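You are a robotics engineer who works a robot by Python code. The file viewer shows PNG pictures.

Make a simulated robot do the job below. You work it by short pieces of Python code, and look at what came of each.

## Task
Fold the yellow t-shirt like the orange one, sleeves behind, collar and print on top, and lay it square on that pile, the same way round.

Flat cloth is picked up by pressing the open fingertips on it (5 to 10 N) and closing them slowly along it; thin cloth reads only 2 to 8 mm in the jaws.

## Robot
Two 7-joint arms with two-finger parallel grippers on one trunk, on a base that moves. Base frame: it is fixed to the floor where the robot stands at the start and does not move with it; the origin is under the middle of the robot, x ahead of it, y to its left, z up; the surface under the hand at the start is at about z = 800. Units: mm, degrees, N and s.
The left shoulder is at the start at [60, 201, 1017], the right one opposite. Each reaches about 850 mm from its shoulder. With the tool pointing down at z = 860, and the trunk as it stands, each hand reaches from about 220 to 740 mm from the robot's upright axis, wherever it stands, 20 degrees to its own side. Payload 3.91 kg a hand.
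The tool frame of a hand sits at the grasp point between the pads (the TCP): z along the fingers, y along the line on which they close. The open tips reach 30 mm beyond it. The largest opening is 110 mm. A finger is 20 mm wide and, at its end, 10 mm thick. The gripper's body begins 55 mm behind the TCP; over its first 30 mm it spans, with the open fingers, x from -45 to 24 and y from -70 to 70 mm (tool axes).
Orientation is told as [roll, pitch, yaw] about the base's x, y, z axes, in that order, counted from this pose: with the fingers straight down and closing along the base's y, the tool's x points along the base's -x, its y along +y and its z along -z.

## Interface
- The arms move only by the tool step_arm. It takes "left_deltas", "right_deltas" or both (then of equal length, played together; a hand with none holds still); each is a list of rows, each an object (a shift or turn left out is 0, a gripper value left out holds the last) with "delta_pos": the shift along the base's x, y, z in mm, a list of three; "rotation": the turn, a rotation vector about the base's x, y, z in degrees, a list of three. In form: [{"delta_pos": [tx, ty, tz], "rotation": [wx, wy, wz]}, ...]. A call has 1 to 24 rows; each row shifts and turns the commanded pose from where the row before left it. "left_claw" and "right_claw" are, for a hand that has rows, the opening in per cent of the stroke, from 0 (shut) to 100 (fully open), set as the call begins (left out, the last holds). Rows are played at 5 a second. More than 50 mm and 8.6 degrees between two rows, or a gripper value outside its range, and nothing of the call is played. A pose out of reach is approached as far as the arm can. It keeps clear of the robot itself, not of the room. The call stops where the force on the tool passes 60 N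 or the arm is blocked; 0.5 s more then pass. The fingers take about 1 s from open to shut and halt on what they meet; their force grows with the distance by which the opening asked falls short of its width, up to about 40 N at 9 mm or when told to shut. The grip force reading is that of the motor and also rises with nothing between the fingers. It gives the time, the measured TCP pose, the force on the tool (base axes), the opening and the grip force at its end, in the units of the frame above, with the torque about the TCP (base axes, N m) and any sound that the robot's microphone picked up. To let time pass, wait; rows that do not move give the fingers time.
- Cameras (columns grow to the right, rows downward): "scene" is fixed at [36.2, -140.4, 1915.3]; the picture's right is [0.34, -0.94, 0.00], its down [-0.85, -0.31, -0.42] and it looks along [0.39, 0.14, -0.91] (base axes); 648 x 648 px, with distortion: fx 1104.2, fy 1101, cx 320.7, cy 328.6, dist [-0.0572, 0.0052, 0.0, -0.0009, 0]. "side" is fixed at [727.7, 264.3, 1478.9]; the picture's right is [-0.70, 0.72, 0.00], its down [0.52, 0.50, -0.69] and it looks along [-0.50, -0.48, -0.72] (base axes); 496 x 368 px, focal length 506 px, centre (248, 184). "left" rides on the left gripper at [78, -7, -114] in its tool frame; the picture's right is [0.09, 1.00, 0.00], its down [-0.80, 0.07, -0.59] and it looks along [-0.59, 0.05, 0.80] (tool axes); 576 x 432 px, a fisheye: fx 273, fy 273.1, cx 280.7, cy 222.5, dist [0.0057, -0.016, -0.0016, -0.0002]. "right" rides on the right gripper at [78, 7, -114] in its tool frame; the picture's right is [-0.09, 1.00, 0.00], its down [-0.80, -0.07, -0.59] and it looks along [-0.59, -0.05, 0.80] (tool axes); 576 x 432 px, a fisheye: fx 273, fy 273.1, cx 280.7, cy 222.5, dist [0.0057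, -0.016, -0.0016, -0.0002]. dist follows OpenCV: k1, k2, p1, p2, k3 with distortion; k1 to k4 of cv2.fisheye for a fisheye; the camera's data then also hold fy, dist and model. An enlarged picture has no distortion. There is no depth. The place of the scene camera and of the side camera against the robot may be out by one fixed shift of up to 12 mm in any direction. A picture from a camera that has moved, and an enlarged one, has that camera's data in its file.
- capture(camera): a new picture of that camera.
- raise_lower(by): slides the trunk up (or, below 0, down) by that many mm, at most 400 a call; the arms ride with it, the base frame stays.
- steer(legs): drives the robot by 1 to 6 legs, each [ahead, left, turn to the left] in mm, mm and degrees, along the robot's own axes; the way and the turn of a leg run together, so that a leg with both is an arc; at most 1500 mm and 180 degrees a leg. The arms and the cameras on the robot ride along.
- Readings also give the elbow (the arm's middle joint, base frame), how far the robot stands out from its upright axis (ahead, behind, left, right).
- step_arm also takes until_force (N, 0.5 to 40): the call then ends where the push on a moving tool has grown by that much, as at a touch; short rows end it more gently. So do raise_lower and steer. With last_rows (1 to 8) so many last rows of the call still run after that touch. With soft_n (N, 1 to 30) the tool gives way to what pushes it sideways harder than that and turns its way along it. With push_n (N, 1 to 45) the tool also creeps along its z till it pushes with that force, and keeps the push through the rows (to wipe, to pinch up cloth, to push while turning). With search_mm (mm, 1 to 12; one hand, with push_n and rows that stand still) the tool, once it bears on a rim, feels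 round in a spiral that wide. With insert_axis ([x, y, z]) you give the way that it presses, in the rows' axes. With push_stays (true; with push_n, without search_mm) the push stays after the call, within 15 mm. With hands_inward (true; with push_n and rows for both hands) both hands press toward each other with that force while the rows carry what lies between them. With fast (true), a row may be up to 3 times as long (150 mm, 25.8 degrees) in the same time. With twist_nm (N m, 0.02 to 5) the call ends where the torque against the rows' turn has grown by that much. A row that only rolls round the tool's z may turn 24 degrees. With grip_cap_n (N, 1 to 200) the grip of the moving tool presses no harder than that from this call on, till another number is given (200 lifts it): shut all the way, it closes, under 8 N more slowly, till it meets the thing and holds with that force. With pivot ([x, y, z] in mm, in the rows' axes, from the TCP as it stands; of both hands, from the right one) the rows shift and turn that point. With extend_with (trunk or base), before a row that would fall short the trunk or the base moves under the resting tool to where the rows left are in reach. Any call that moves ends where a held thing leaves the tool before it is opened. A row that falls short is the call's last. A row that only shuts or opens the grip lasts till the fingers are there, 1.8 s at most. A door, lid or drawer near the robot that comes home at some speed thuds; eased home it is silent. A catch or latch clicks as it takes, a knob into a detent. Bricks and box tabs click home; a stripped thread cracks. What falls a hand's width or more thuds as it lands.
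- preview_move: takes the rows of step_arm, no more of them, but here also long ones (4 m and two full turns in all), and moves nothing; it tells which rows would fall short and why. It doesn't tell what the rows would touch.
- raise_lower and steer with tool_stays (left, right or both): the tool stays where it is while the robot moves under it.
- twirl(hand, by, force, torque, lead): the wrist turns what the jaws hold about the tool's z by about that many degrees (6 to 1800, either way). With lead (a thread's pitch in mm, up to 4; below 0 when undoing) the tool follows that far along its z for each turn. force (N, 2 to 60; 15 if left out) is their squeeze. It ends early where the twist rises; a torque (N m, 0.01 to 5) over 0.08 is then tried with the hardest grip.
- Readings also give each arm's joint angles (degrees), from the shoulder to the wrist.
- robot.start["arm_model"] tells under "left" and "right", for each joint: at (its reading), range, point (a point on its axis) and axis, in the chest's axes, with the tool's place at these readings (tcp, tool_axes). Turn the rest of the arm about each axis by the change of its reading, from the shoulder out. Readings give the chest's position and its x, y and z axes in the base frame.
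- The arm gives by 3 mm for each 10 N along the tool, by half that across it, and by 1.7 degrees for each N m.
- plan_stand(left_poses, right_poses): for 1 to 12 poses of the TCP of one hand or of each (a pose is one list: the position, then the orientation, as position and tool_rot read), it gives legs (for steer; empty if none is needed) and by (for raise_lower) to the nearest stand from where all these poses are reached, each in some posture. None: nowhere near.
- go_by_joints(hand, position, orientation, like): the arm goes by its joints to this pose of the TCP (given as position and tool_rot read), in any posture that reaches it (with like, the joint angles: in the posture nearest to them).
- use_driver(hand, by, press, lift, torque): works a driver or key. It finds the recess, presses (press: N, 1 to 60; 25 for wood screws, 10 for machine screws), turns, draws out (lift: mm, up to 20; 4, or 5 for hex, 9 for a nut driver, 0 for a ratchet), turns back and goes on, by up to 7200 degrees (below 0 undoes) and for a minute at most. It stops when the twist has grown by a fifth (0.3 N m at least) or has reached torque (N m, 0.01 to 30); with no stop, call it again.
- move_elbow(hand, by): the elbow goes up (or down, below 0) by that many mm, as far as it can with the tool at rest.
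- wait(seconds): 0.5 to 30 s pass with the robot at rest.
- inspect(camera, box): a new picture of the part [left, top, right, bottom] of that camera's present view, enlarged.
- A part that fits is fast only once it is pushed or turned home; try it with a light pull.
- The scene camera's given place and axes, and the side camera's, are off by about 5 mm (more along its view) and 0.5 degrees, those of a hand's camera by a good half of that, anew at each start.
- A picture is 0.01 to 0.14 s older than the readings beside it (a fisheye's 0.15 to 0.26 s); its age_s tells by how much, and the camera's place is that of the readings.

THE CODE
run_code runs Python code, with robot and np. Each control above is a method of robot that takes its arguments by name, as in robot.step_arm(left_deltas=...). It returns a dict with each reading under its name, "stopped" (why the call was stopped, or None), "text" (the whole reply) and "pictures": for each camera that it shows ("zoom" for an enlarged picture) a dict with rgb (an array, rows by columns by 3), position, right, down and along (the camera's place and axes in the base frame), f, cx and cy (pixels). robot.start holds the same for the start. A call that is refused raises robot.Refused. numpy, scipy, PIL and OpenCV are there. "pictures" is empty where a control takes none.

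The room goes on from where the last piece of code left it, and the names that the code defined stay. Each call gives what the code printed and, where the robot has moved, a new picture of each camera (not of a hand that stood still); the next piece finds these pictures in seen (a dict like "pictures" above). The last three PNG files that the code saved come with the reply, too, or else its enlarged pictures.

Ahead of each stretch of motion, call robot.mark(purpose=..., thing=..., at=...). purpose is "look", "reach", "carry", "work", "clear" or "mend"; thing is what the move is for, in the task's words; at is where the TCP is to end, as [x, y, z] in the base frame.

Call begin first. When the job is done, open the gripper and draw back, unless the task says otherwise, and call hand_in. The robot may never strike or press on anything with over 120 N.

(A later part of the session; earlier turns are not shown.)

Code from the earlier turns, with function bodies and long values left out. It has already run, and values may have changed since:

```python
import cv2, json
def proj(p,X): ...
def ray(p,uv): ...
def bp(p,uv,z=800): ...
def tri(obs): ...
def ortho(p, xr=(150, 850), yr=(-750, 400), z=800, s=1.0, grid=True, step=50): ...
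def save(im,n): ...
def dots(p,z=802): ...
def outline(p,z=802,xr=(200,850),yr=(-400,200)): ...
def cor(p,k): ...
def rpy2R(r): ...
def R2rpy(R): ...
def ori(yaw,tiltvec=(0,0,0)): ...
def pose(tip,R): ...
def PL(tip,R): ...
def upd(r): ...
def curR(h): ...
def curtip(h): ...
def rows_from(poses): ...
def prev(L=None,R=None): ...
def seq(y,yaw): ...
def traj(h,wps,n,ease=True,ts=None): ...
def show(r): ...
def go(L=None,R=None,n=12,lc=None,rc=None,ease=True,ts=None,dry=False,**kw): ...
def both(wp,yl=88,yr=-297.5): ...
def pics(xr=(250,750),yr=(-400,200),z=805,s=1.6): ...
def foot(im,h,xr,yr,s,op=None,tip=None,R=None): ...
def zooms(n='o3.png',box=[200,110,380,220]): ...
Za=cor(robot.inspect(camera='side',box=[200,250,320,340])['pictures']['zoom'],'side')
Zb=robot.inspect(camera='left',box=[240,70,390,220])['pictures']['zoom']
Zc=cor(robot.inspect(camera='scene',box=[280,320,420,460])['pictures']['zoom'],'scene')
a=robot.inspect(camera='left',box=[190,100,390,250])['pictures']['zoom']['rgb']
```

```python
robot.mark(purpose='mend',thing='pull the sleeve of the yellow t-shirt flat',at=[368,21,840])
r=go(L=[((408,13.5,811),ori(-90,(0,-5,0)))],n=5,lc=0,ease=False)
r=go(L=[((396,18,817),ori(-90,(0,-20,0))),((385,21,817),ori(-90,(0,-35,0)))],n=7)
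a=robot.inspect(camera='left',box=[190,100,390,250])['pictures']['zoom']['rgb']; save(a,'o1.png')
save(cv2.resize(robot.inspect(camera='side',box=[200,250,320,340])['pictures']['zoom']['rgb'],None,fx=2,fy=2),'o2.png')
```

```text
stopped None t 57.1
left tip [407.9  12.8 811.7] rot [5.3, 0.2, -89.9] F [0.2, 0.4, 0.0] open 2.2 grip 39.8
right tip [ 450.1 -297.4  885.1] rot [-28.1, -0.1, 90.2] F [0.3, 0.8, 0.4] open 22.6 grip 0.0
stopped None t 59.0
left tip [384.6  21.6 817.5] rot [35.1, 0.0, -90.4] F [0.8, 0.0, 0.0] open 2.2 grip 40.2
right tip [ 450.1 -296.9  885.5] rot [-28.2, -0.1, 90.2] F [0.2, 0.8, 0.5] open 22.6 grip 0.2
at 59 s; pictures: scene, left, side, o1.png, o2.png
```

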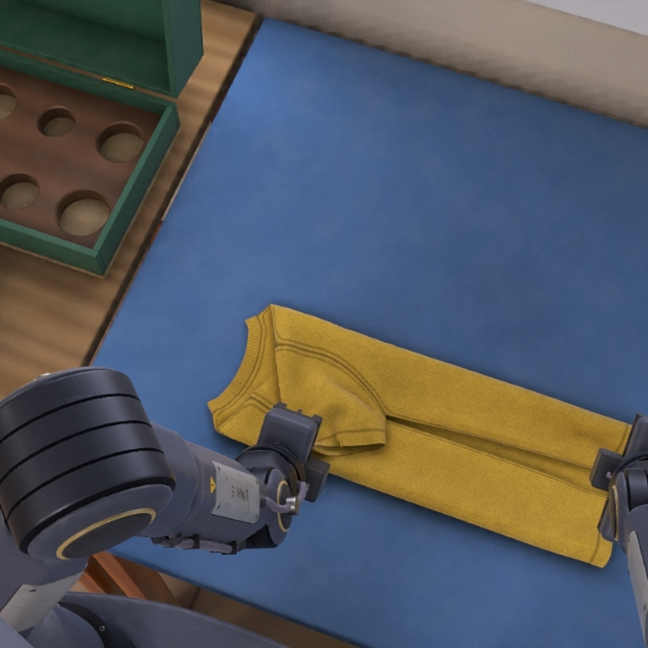

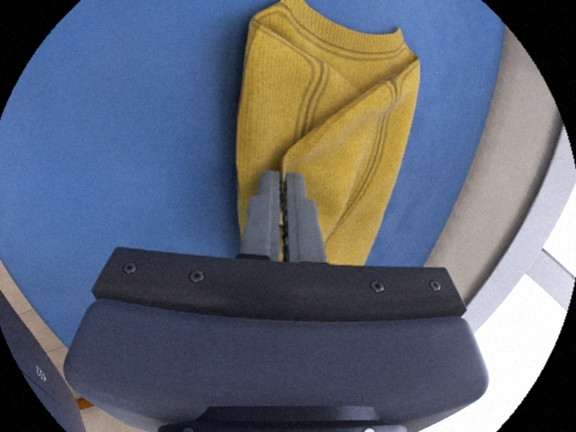

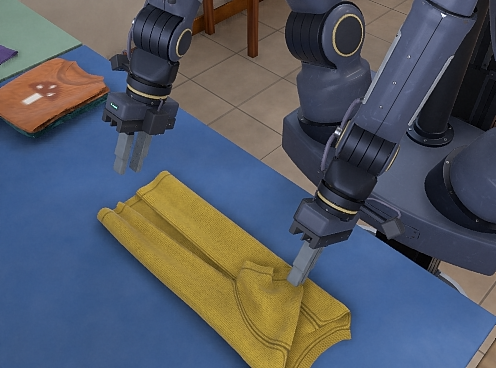

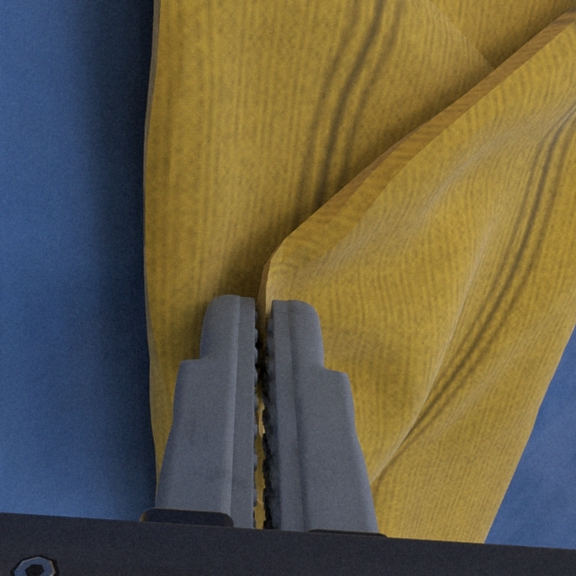

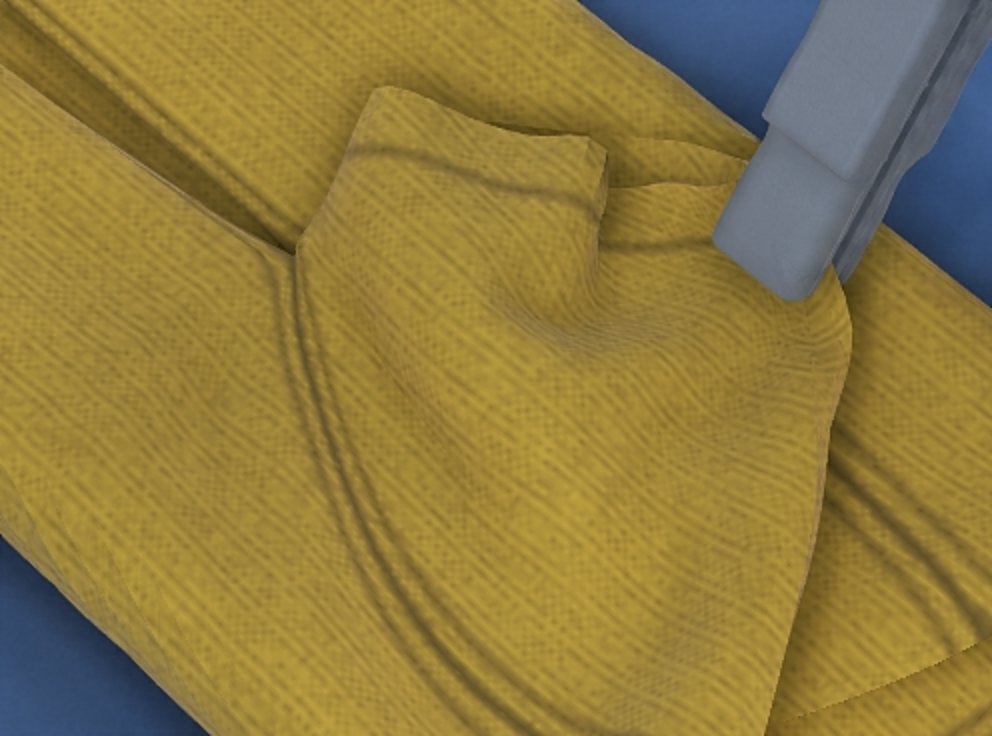

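```python
pics(xr=(300,600),s=2)
save(robot.inspect(camera='scene',box=[270,350,410,490])['pictures']['zoom']['rgb'],'o3.png')
```

```text
at 59 s; pictures: o1.png, o2.png, o3.png
```

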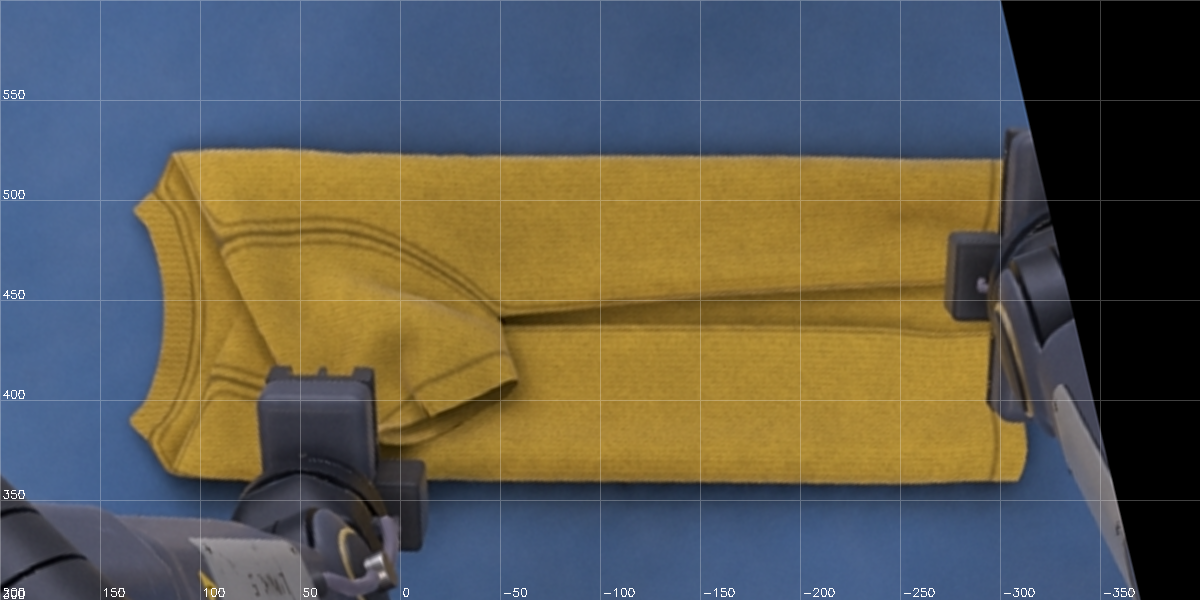

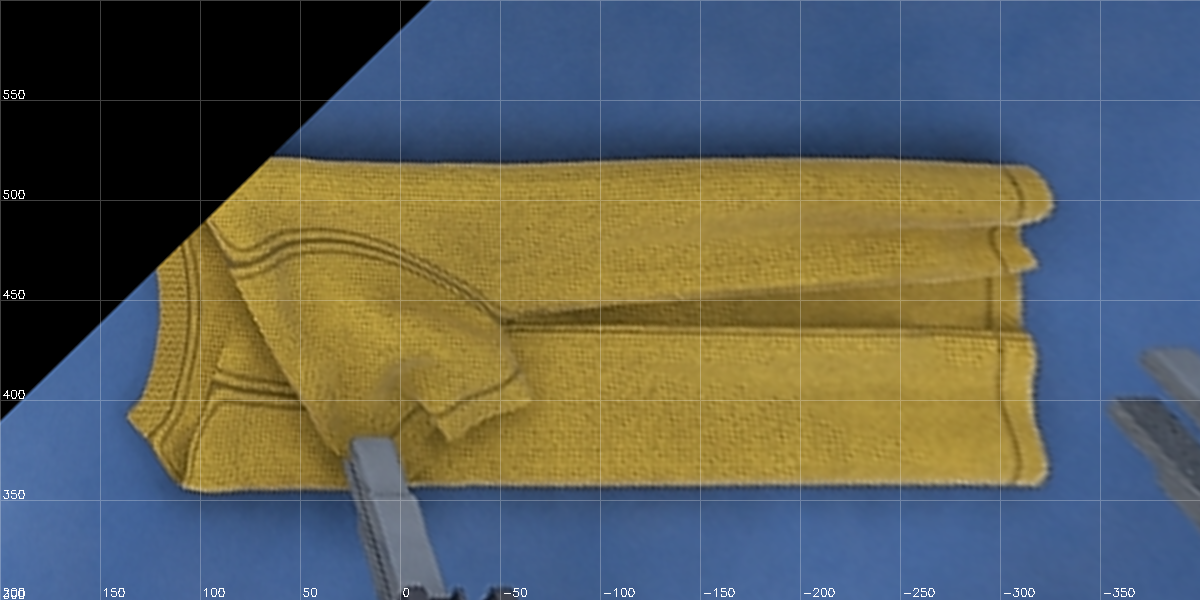

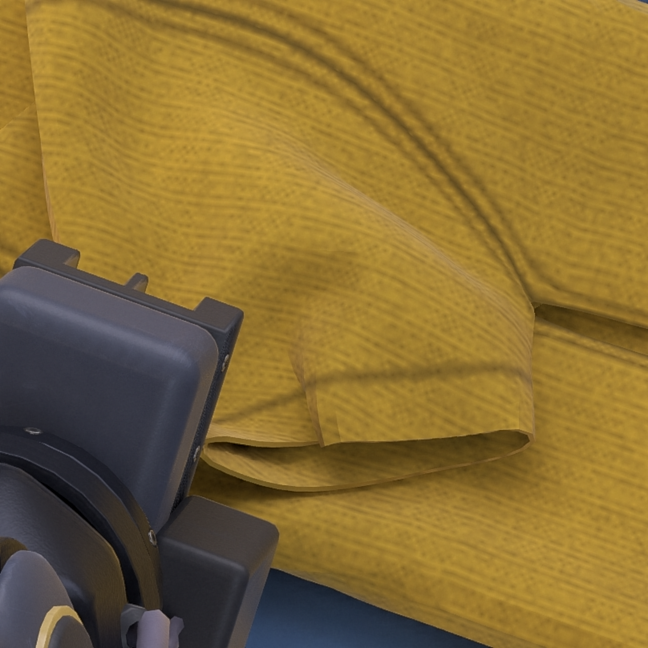

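```python
robot.mark(purpose='mend',thing='ease the flap of the yellow t-shirt back to width',at=[386,30,840])
r=go(L=[((392,29,815),ori(-90,(0,-38,0))),((405,30,815),ori(-90,(0,-42,0)))],n=7)
pics(xr=(300,600),s=2)
save(cv2.resize(robot.inspect(camera='side',box=[200,250,320,340])['pictures']['zoom']['rgb'],None,fx=2,fy=2),'o3.png')
```

```text
stopped None t 60.9
left tip [405.2  30.  814.8] rot [41.8, -0.1, -89.9] F [0.1, -0.1, 0.5] open 2.2 grip 40.1
right tip [ 450.1 -297.   885.4] rot [-28.2, -0.1, 90.2] F [0.1, 0.7, 0.4] open 22.6 grip 0.1
at 61 s; pictures: scene, left, side, o1.png, o2.png, o3.png
```

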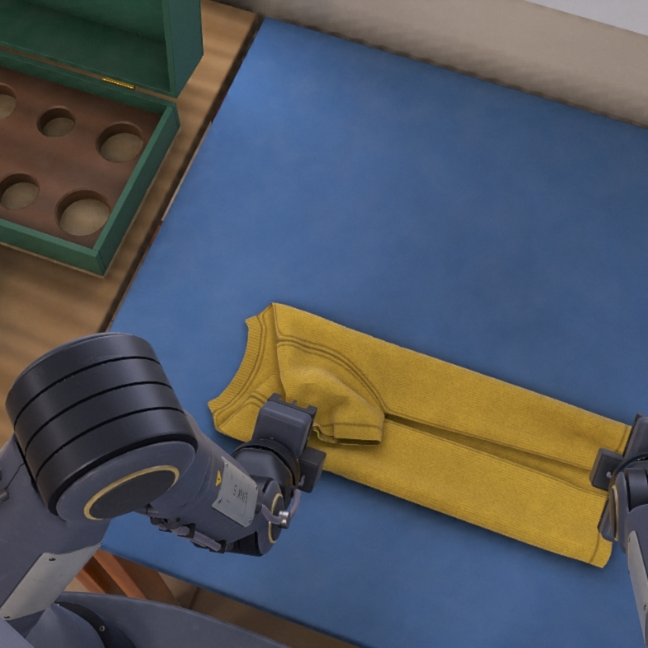

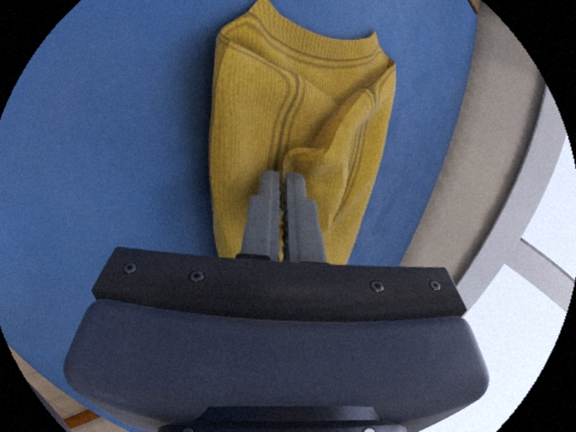

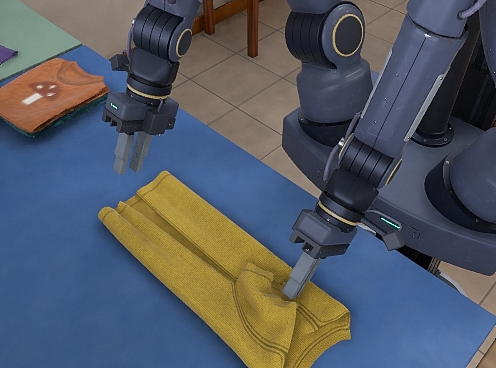

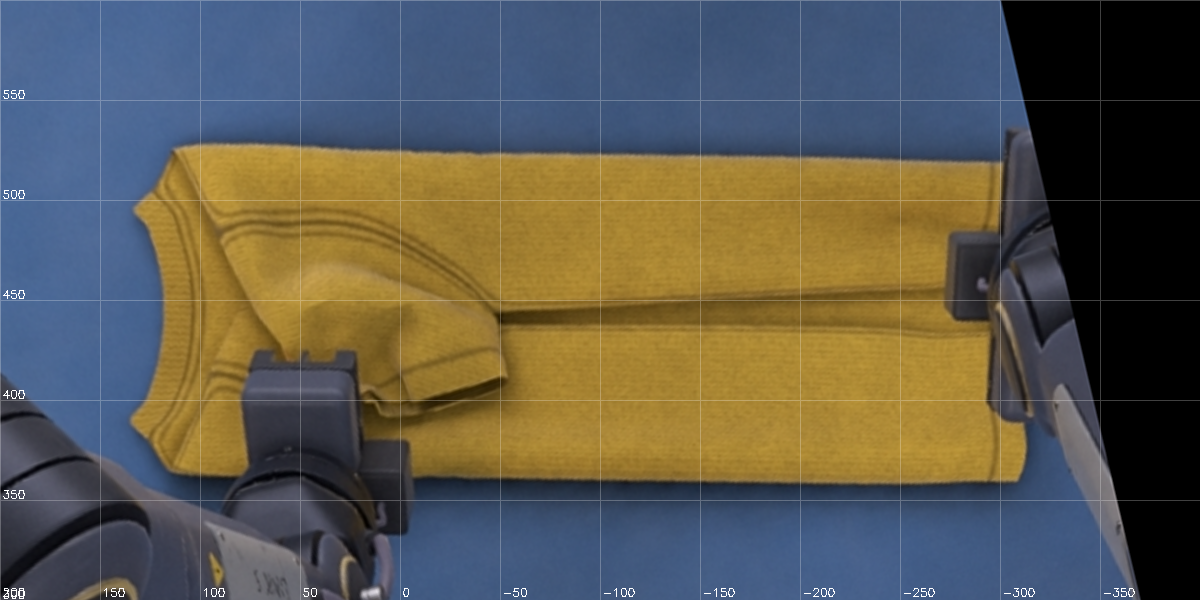

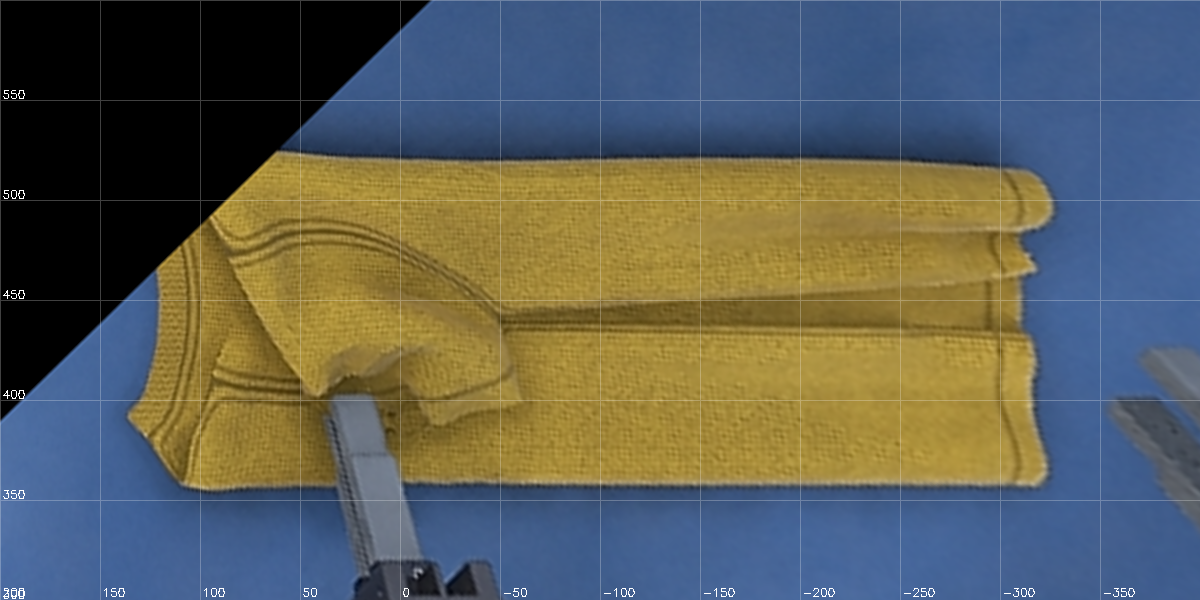

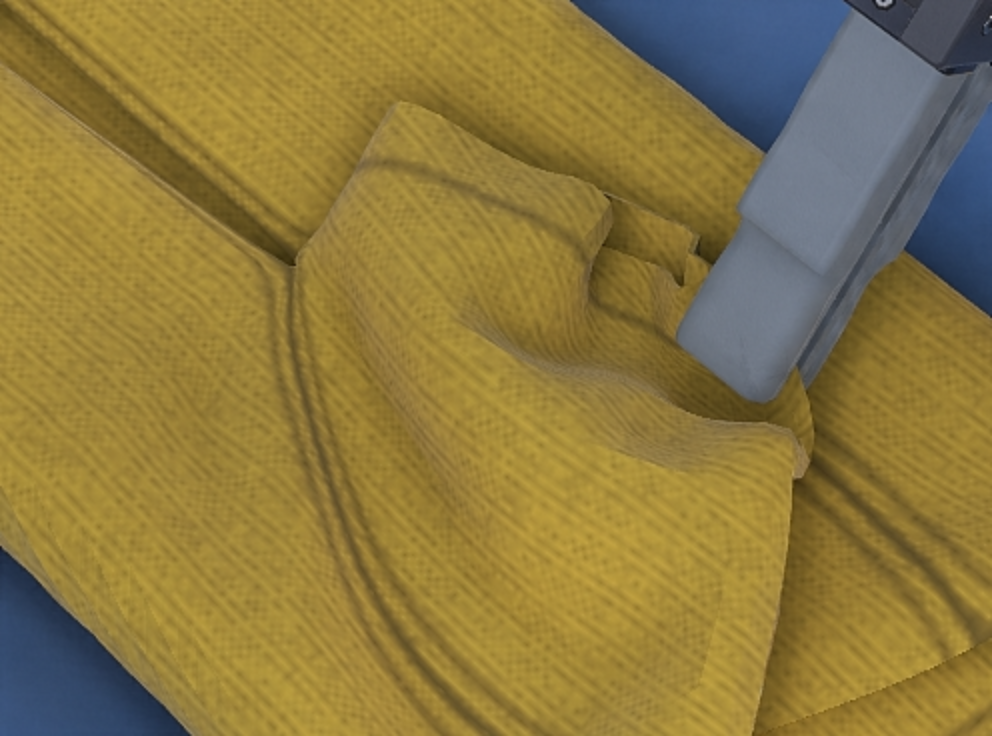

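```python
Zr2=robot.inspect(camera='right',box=[230,95,370,185])['pictures']['zoom']; save(cv2.resize(Zr2['rgb'],None,fx=1.5,fy=1.5),'o1.png')
Zs3=cor(robot.inspect(camera='side',box=[85,160,205,250])['pictures']['zoom'],'side'); save(cv2.resize(Zs3['rgb'],None,fx=2,fy=2),'o2.png')
# hem profile: rectify on the vertical plane y=-312
def vert(p,y=-312,xr=(340,560),zr=(785,850),s=5):
    xs=np.arange(xr[0],xr[1],1/s); zs=np.arange(zr[1],zr[0],-1/s); X,Zz=np.meshgrid(xs,zs)
    uv=proj(p,np.stack([X,np.full_like(X,y),Zz],-1)).astype(np.float32)
    im=cv2.remap(np.ascontiguousarray(p['rgb']),uv[...,0],uv[...,1],cv2.INTER_CUBIC); o=im.copy()
    for x in range(xr[0],xr[1],20): cv2.line(o,(int((x-xr[0])*s),0),(int((x-xr[0])*s),999),(255,255,255),1); cv2.putText(im,str(x),(int((x-xr[0])*s)+2,12),0,.4,(255,255,255),1)
    for z in range(790,zr[1],10): cv2.line(o,(0,int((zr[1]-z)*s)),(2000,int((zr[1]-z)*s)),(255,255,255),1); cv2.putText(im,str(z),(2,int((zr[1]-z)*s)),0,.4,(255,255,255),1)
    return cv2.addWeighted(o,.25,im,.75,0)
Zr3=robot.inspect(camera='right',box=[230,60,450,220])['pictures']['zoom']
save(np.vstack([vert(Zr3),vert(Zs3)]),'o3.png')
```

```text
at 61 s; pictures: o1.png, o2.png, o3.png
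```

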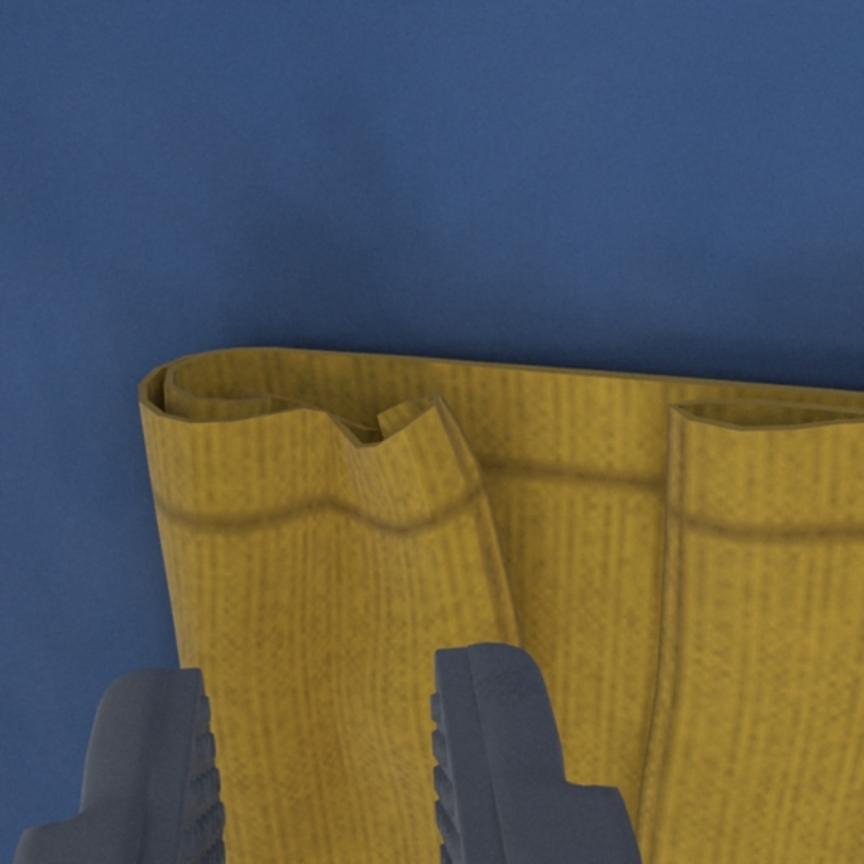

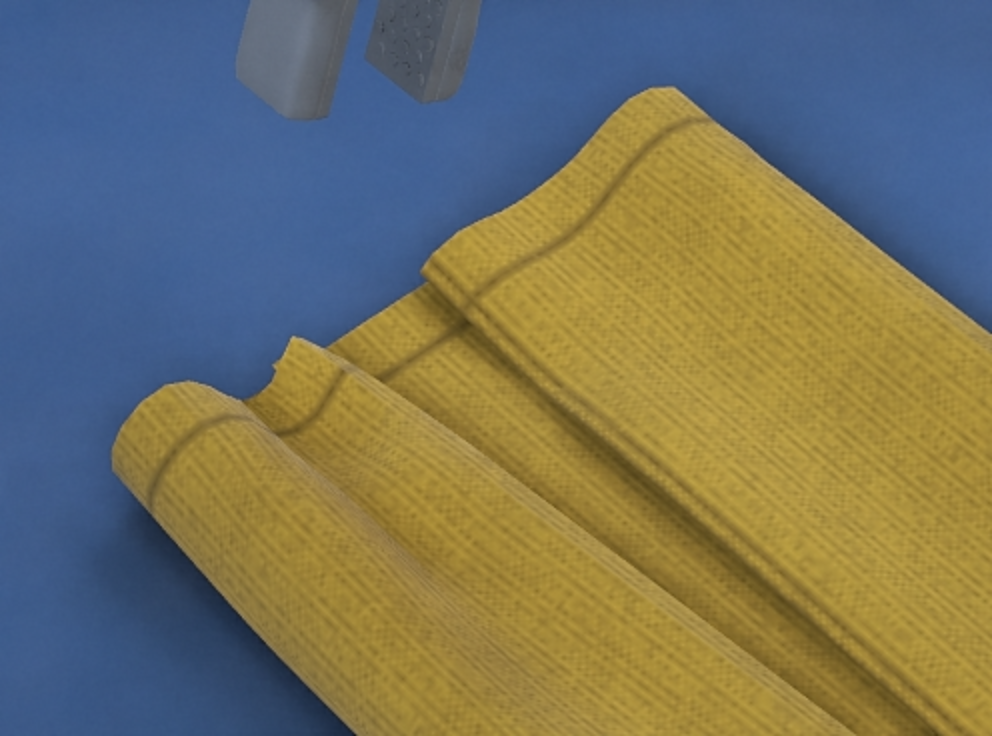

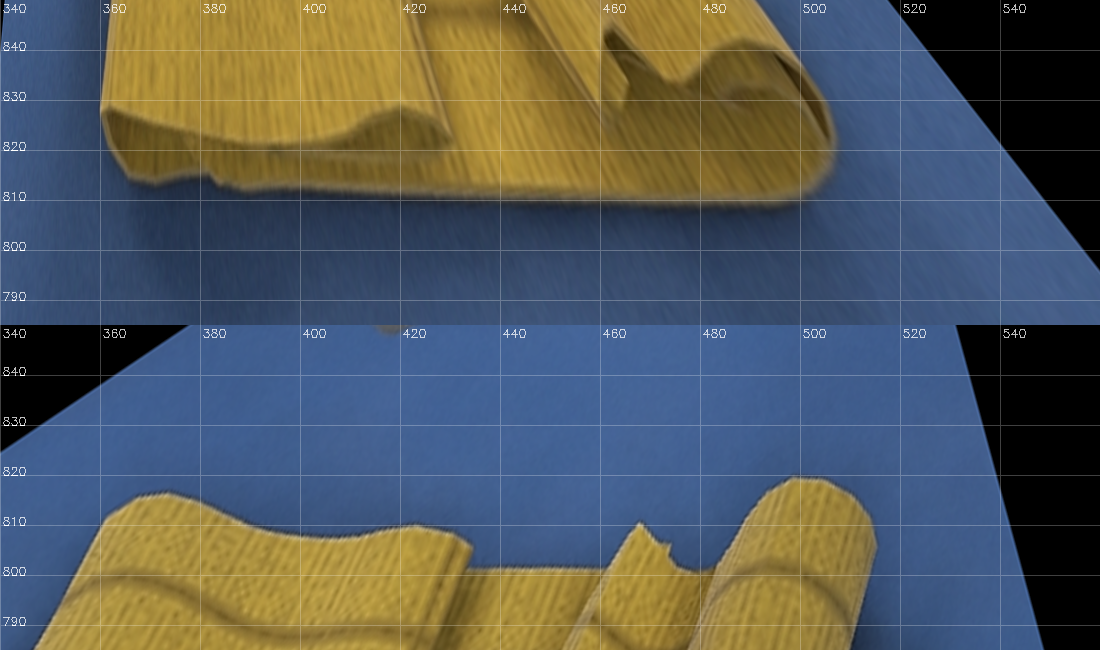

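```python
robot.mark(purpose='mend',thing='hem corner of the second flap of the yellow t-shirt',at=[463,-295,837])
r=go(R=[((463,-295,840),ori(90,(0,-8,0))),((466,-295,807.5),ori(90,(0,-5,0)))],n=8,rc=32)
save(cv2.resize(robot.inspect(camera='right',box=[190,110,390,240])['pictures']['zoom']['rgb'],None,fx=1.5,fy=1.5),'o1.png')
save(cv2.resize(robot.inspect(camera='side',box=[85,160,205,250])['pictures']['zoom']['rgb'],None,fx=2,fy=2),'o2.png')
```

```text
stopped None t 63.6
left tip [404.7  29.7 814.3] rot [41.8, 0.0, -89.9] F [0.0, -0.1, 0.4] open 2.2 grip 40.3
right tip [ 466.3 -294.9  808.3] rot [-5.0, -0.2, 90.0] F [0.0, 0.4, 0.2] open 35.5 grip 0.0
at 64 s; pictures: scene, right, side, o1.png, o2.png
```

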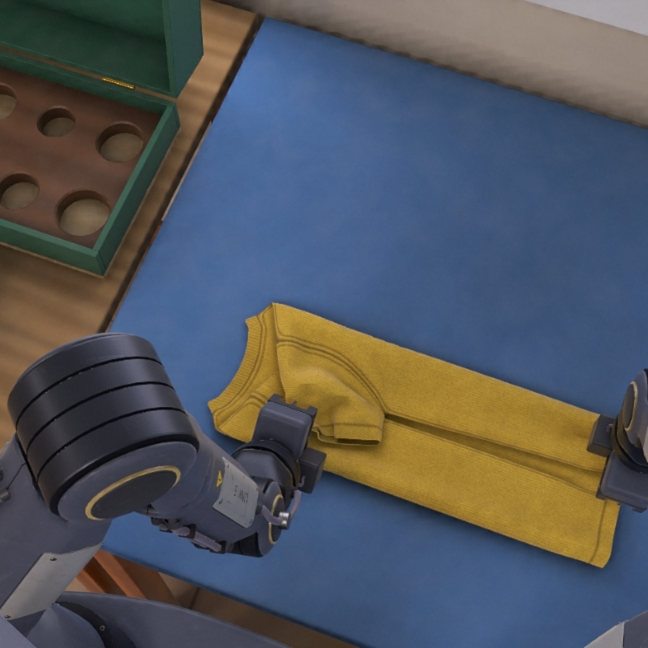

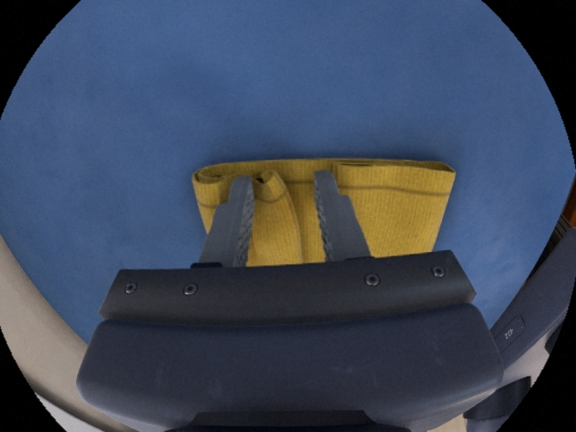

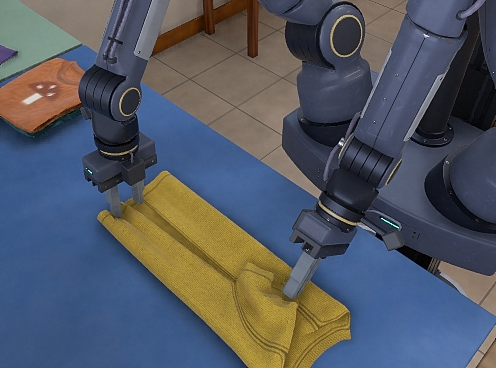

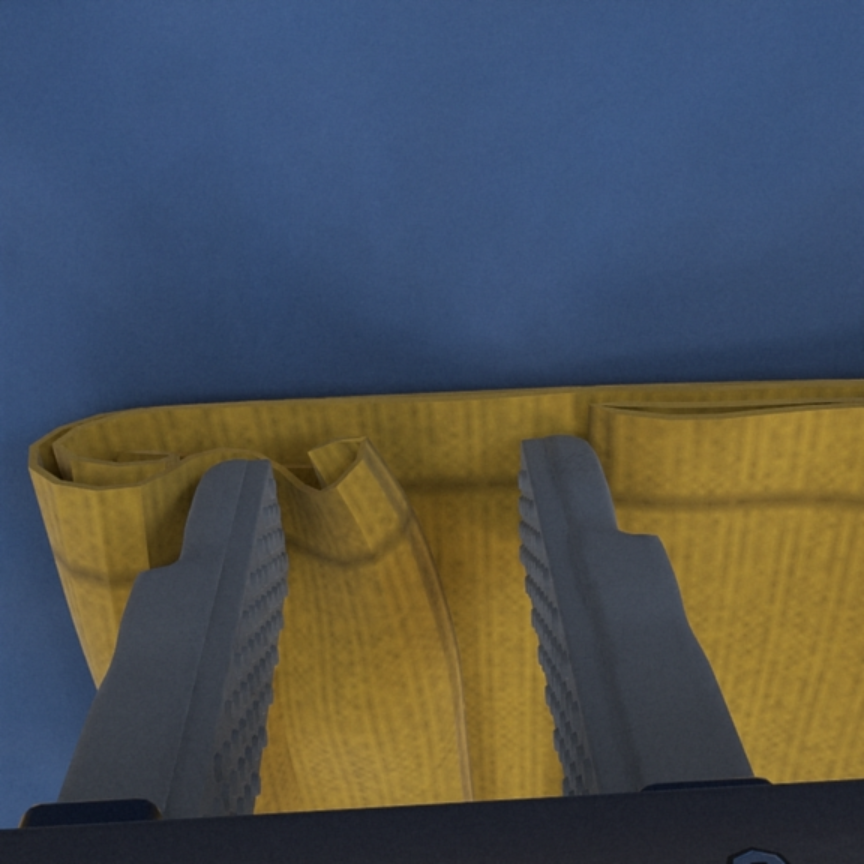

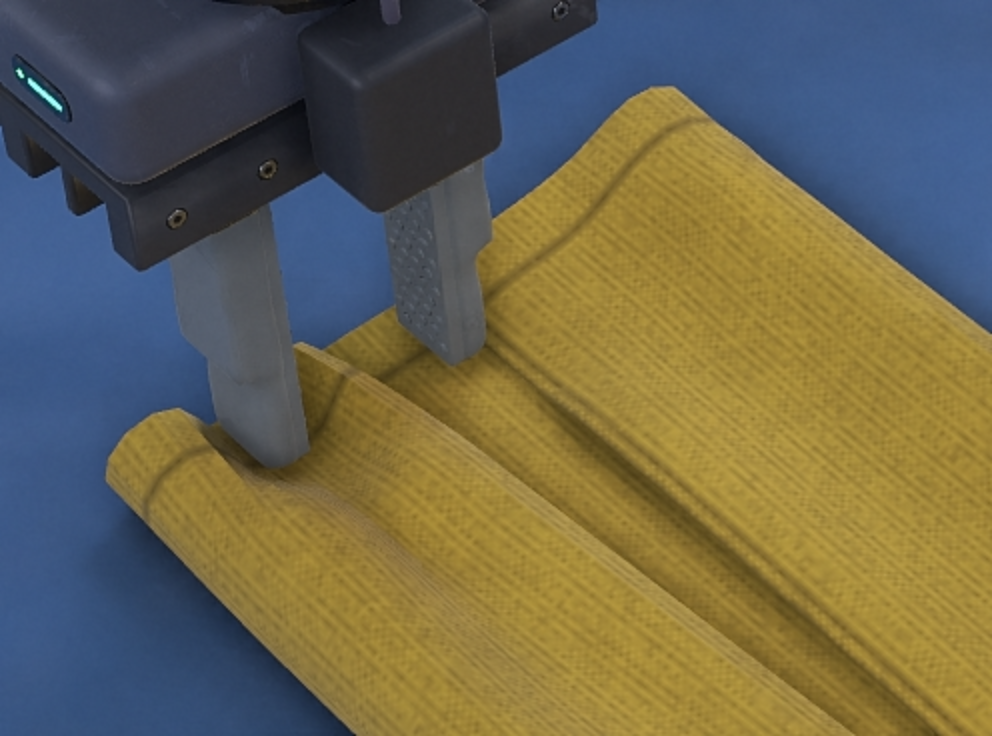

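```python
robot.mark(purpose='mend',thing='lift the second flap of the yellow t-shirt',at=[575,22,945])
r=go(R=[((470,-295,806),ori(90,(0,-5,0)))],n=5,rc=0,ease=False)
L=[((425,27,865),ori(-90,(0,-32,0))),((495,23,912),ori(-90,(0,-16,0))),((575,22,915),ori(-90,(0,0,0)))]
R=[((482,-296,828),ori(90,(0,-5,0))),((517,-296,843),ori(90,(0,-3,0))),((555,-296,838),ori(90,(0,0,0)))]
r=go(L,R,n=14,ts=[.27,.64,1])
pics(xr=(300,650),s=2); zooms(box=[170,90,410,240])
```

```text
stopped None t 64.7
left tip [404.7  29.7 814.4] rot [41.8, -0.1, -89.9] F [0.0, -0.1, 0.3] open 2.2 grip 40.0
right tip [ 469.  -294.8  806.1] rot [-5.0, 0.0, 90.0] F [-0.5, 0.4, 1.5] open 3.7 grip 10.6
stopped None t 68.0
left tip [575.4  22.  915.6] rot [0.0, 0.2, -90.2] F [0.2, 0.1, -0.1] open 2.2 grip 39.4
right tip [ 555.1 -295.1  837.3] rot [0.1, 0.2, 90.1] F [-0.2, 0.4, 0.2] open 3.7 grip 11.0
at 69 s; pictures: scene, right, left, side, o1.png, o2.png, o3.png
```

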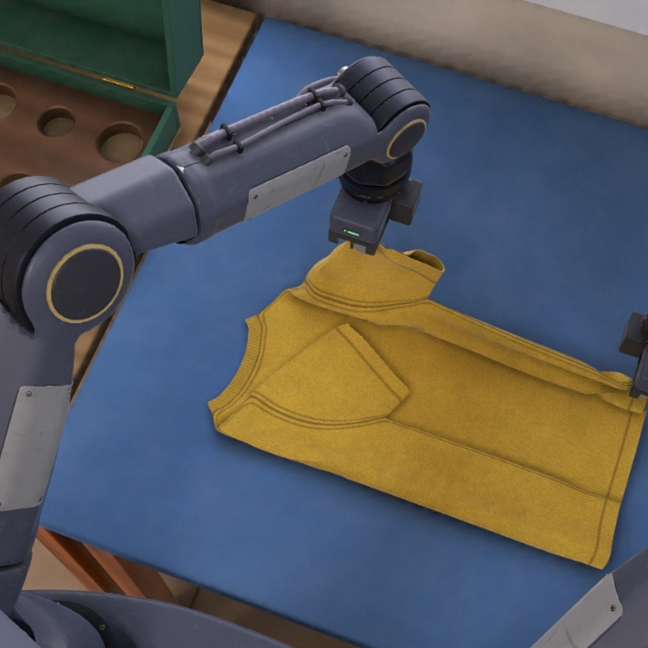

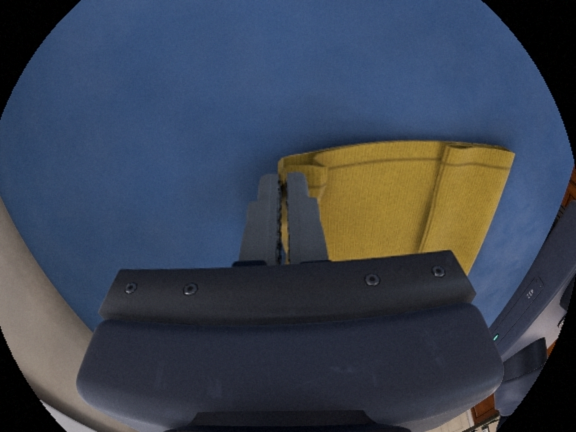

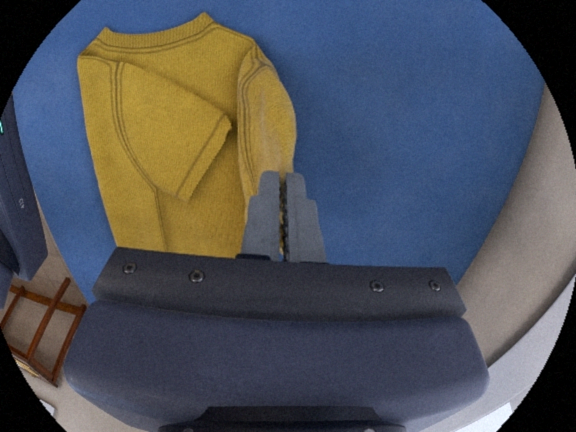

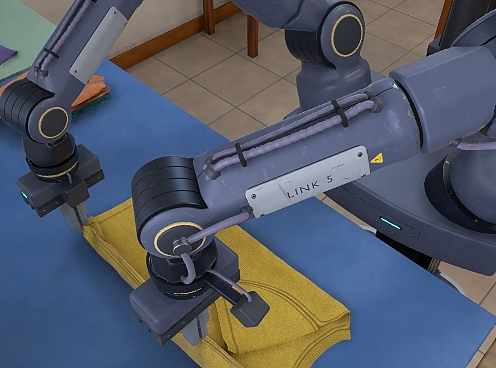

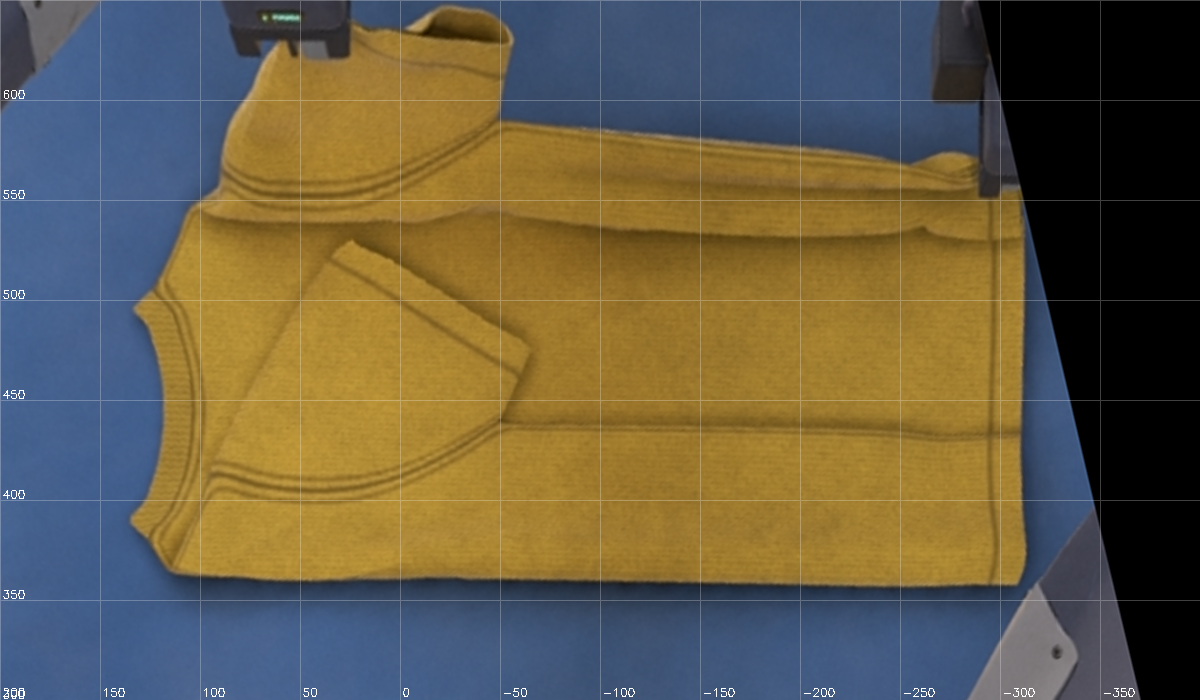

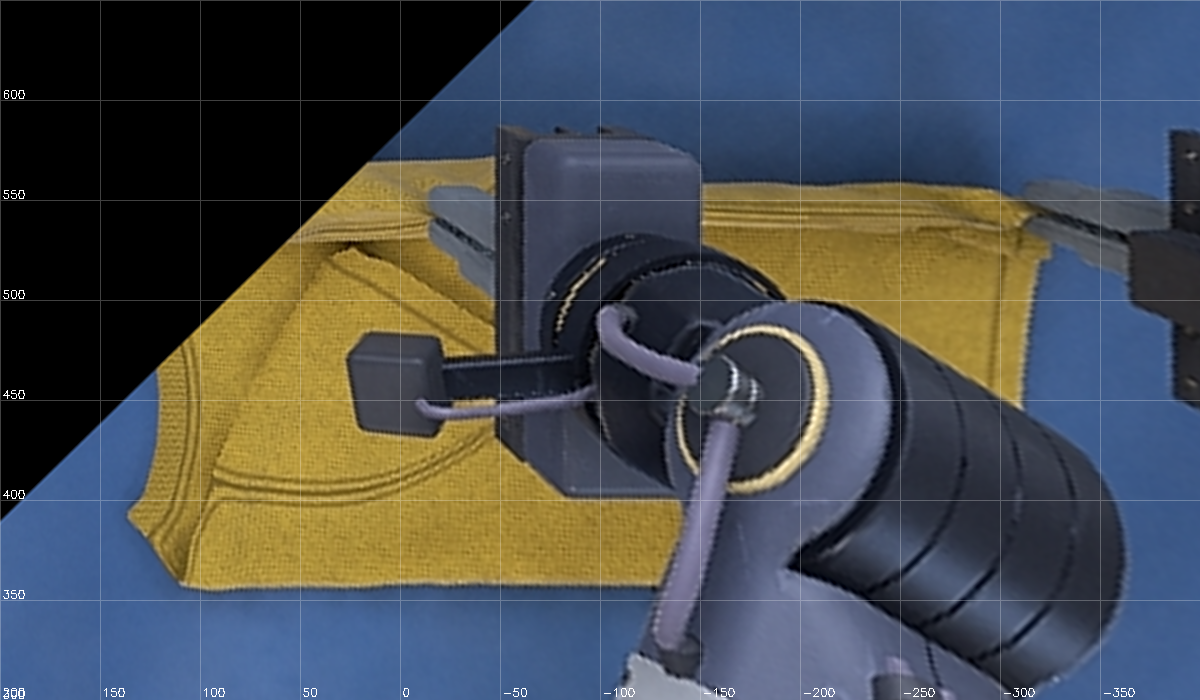

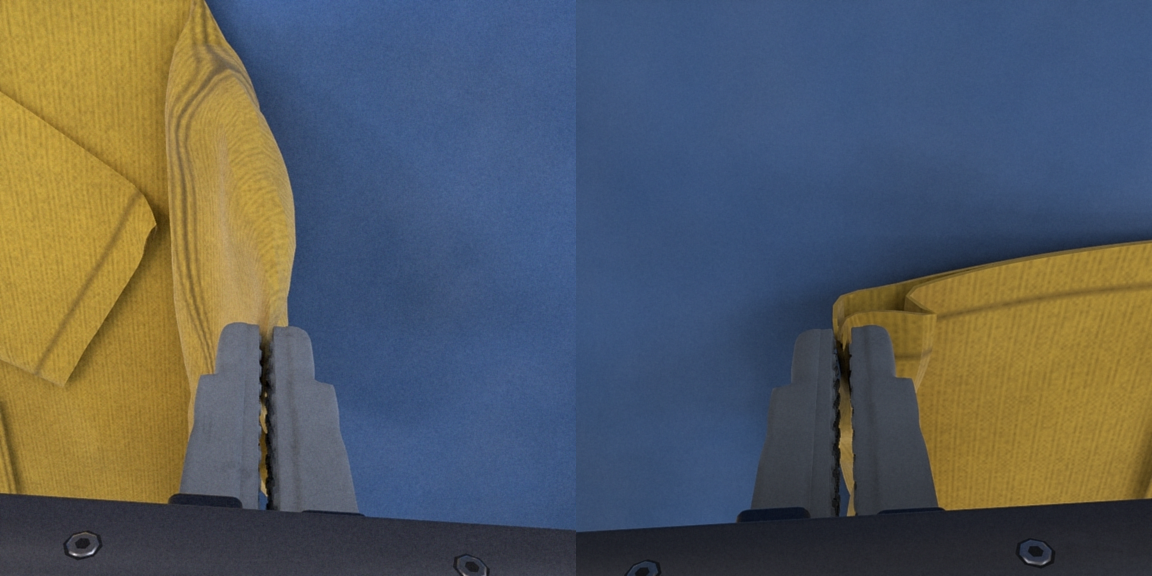

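```python
robot.mark(purpose='mend',thing='lay the second flap of the yellow t-shirt again',at=[395,24,838])
L=[((525,22,918),ori(-90,(0,-12,0))),((470,23,895),ori(-90,(0,-26,0))),((430,24,852),ori(-90,(0,-37,0))),((414,24,817),ori(-90,(0,-43,0)))]
R=[((537,-296,836),ori(90,(0,-12,0))),((522,-296,832),ori(90,(0,-26,0))),((511,-296,825),ori(90,(0,-37,0))),((505,-296,818),ori(90,(0,-43,0)))]
r=go(L,R,n=14,ts=[.25,.53,.82,1])
pics(xr=(300,600),s=2); zooms(box=[170,90,410,240])
```

```text
stopped None t 72.4
left tip [414.2  23.4 817. ] rot [42.9, 0.1, -90.1] F [0.7, 0.4, -0.2] open 2.2 grip 39.7
right tip [ 505.8 -296.8  818.1] rot [-42.9, 0.1, 89.7] F [0.4, 1.2, 0.6] open 3.3 grip 9.5
at 73 s; pictures: scene, right, left, side, o1.png, o2.png, o3.png
```

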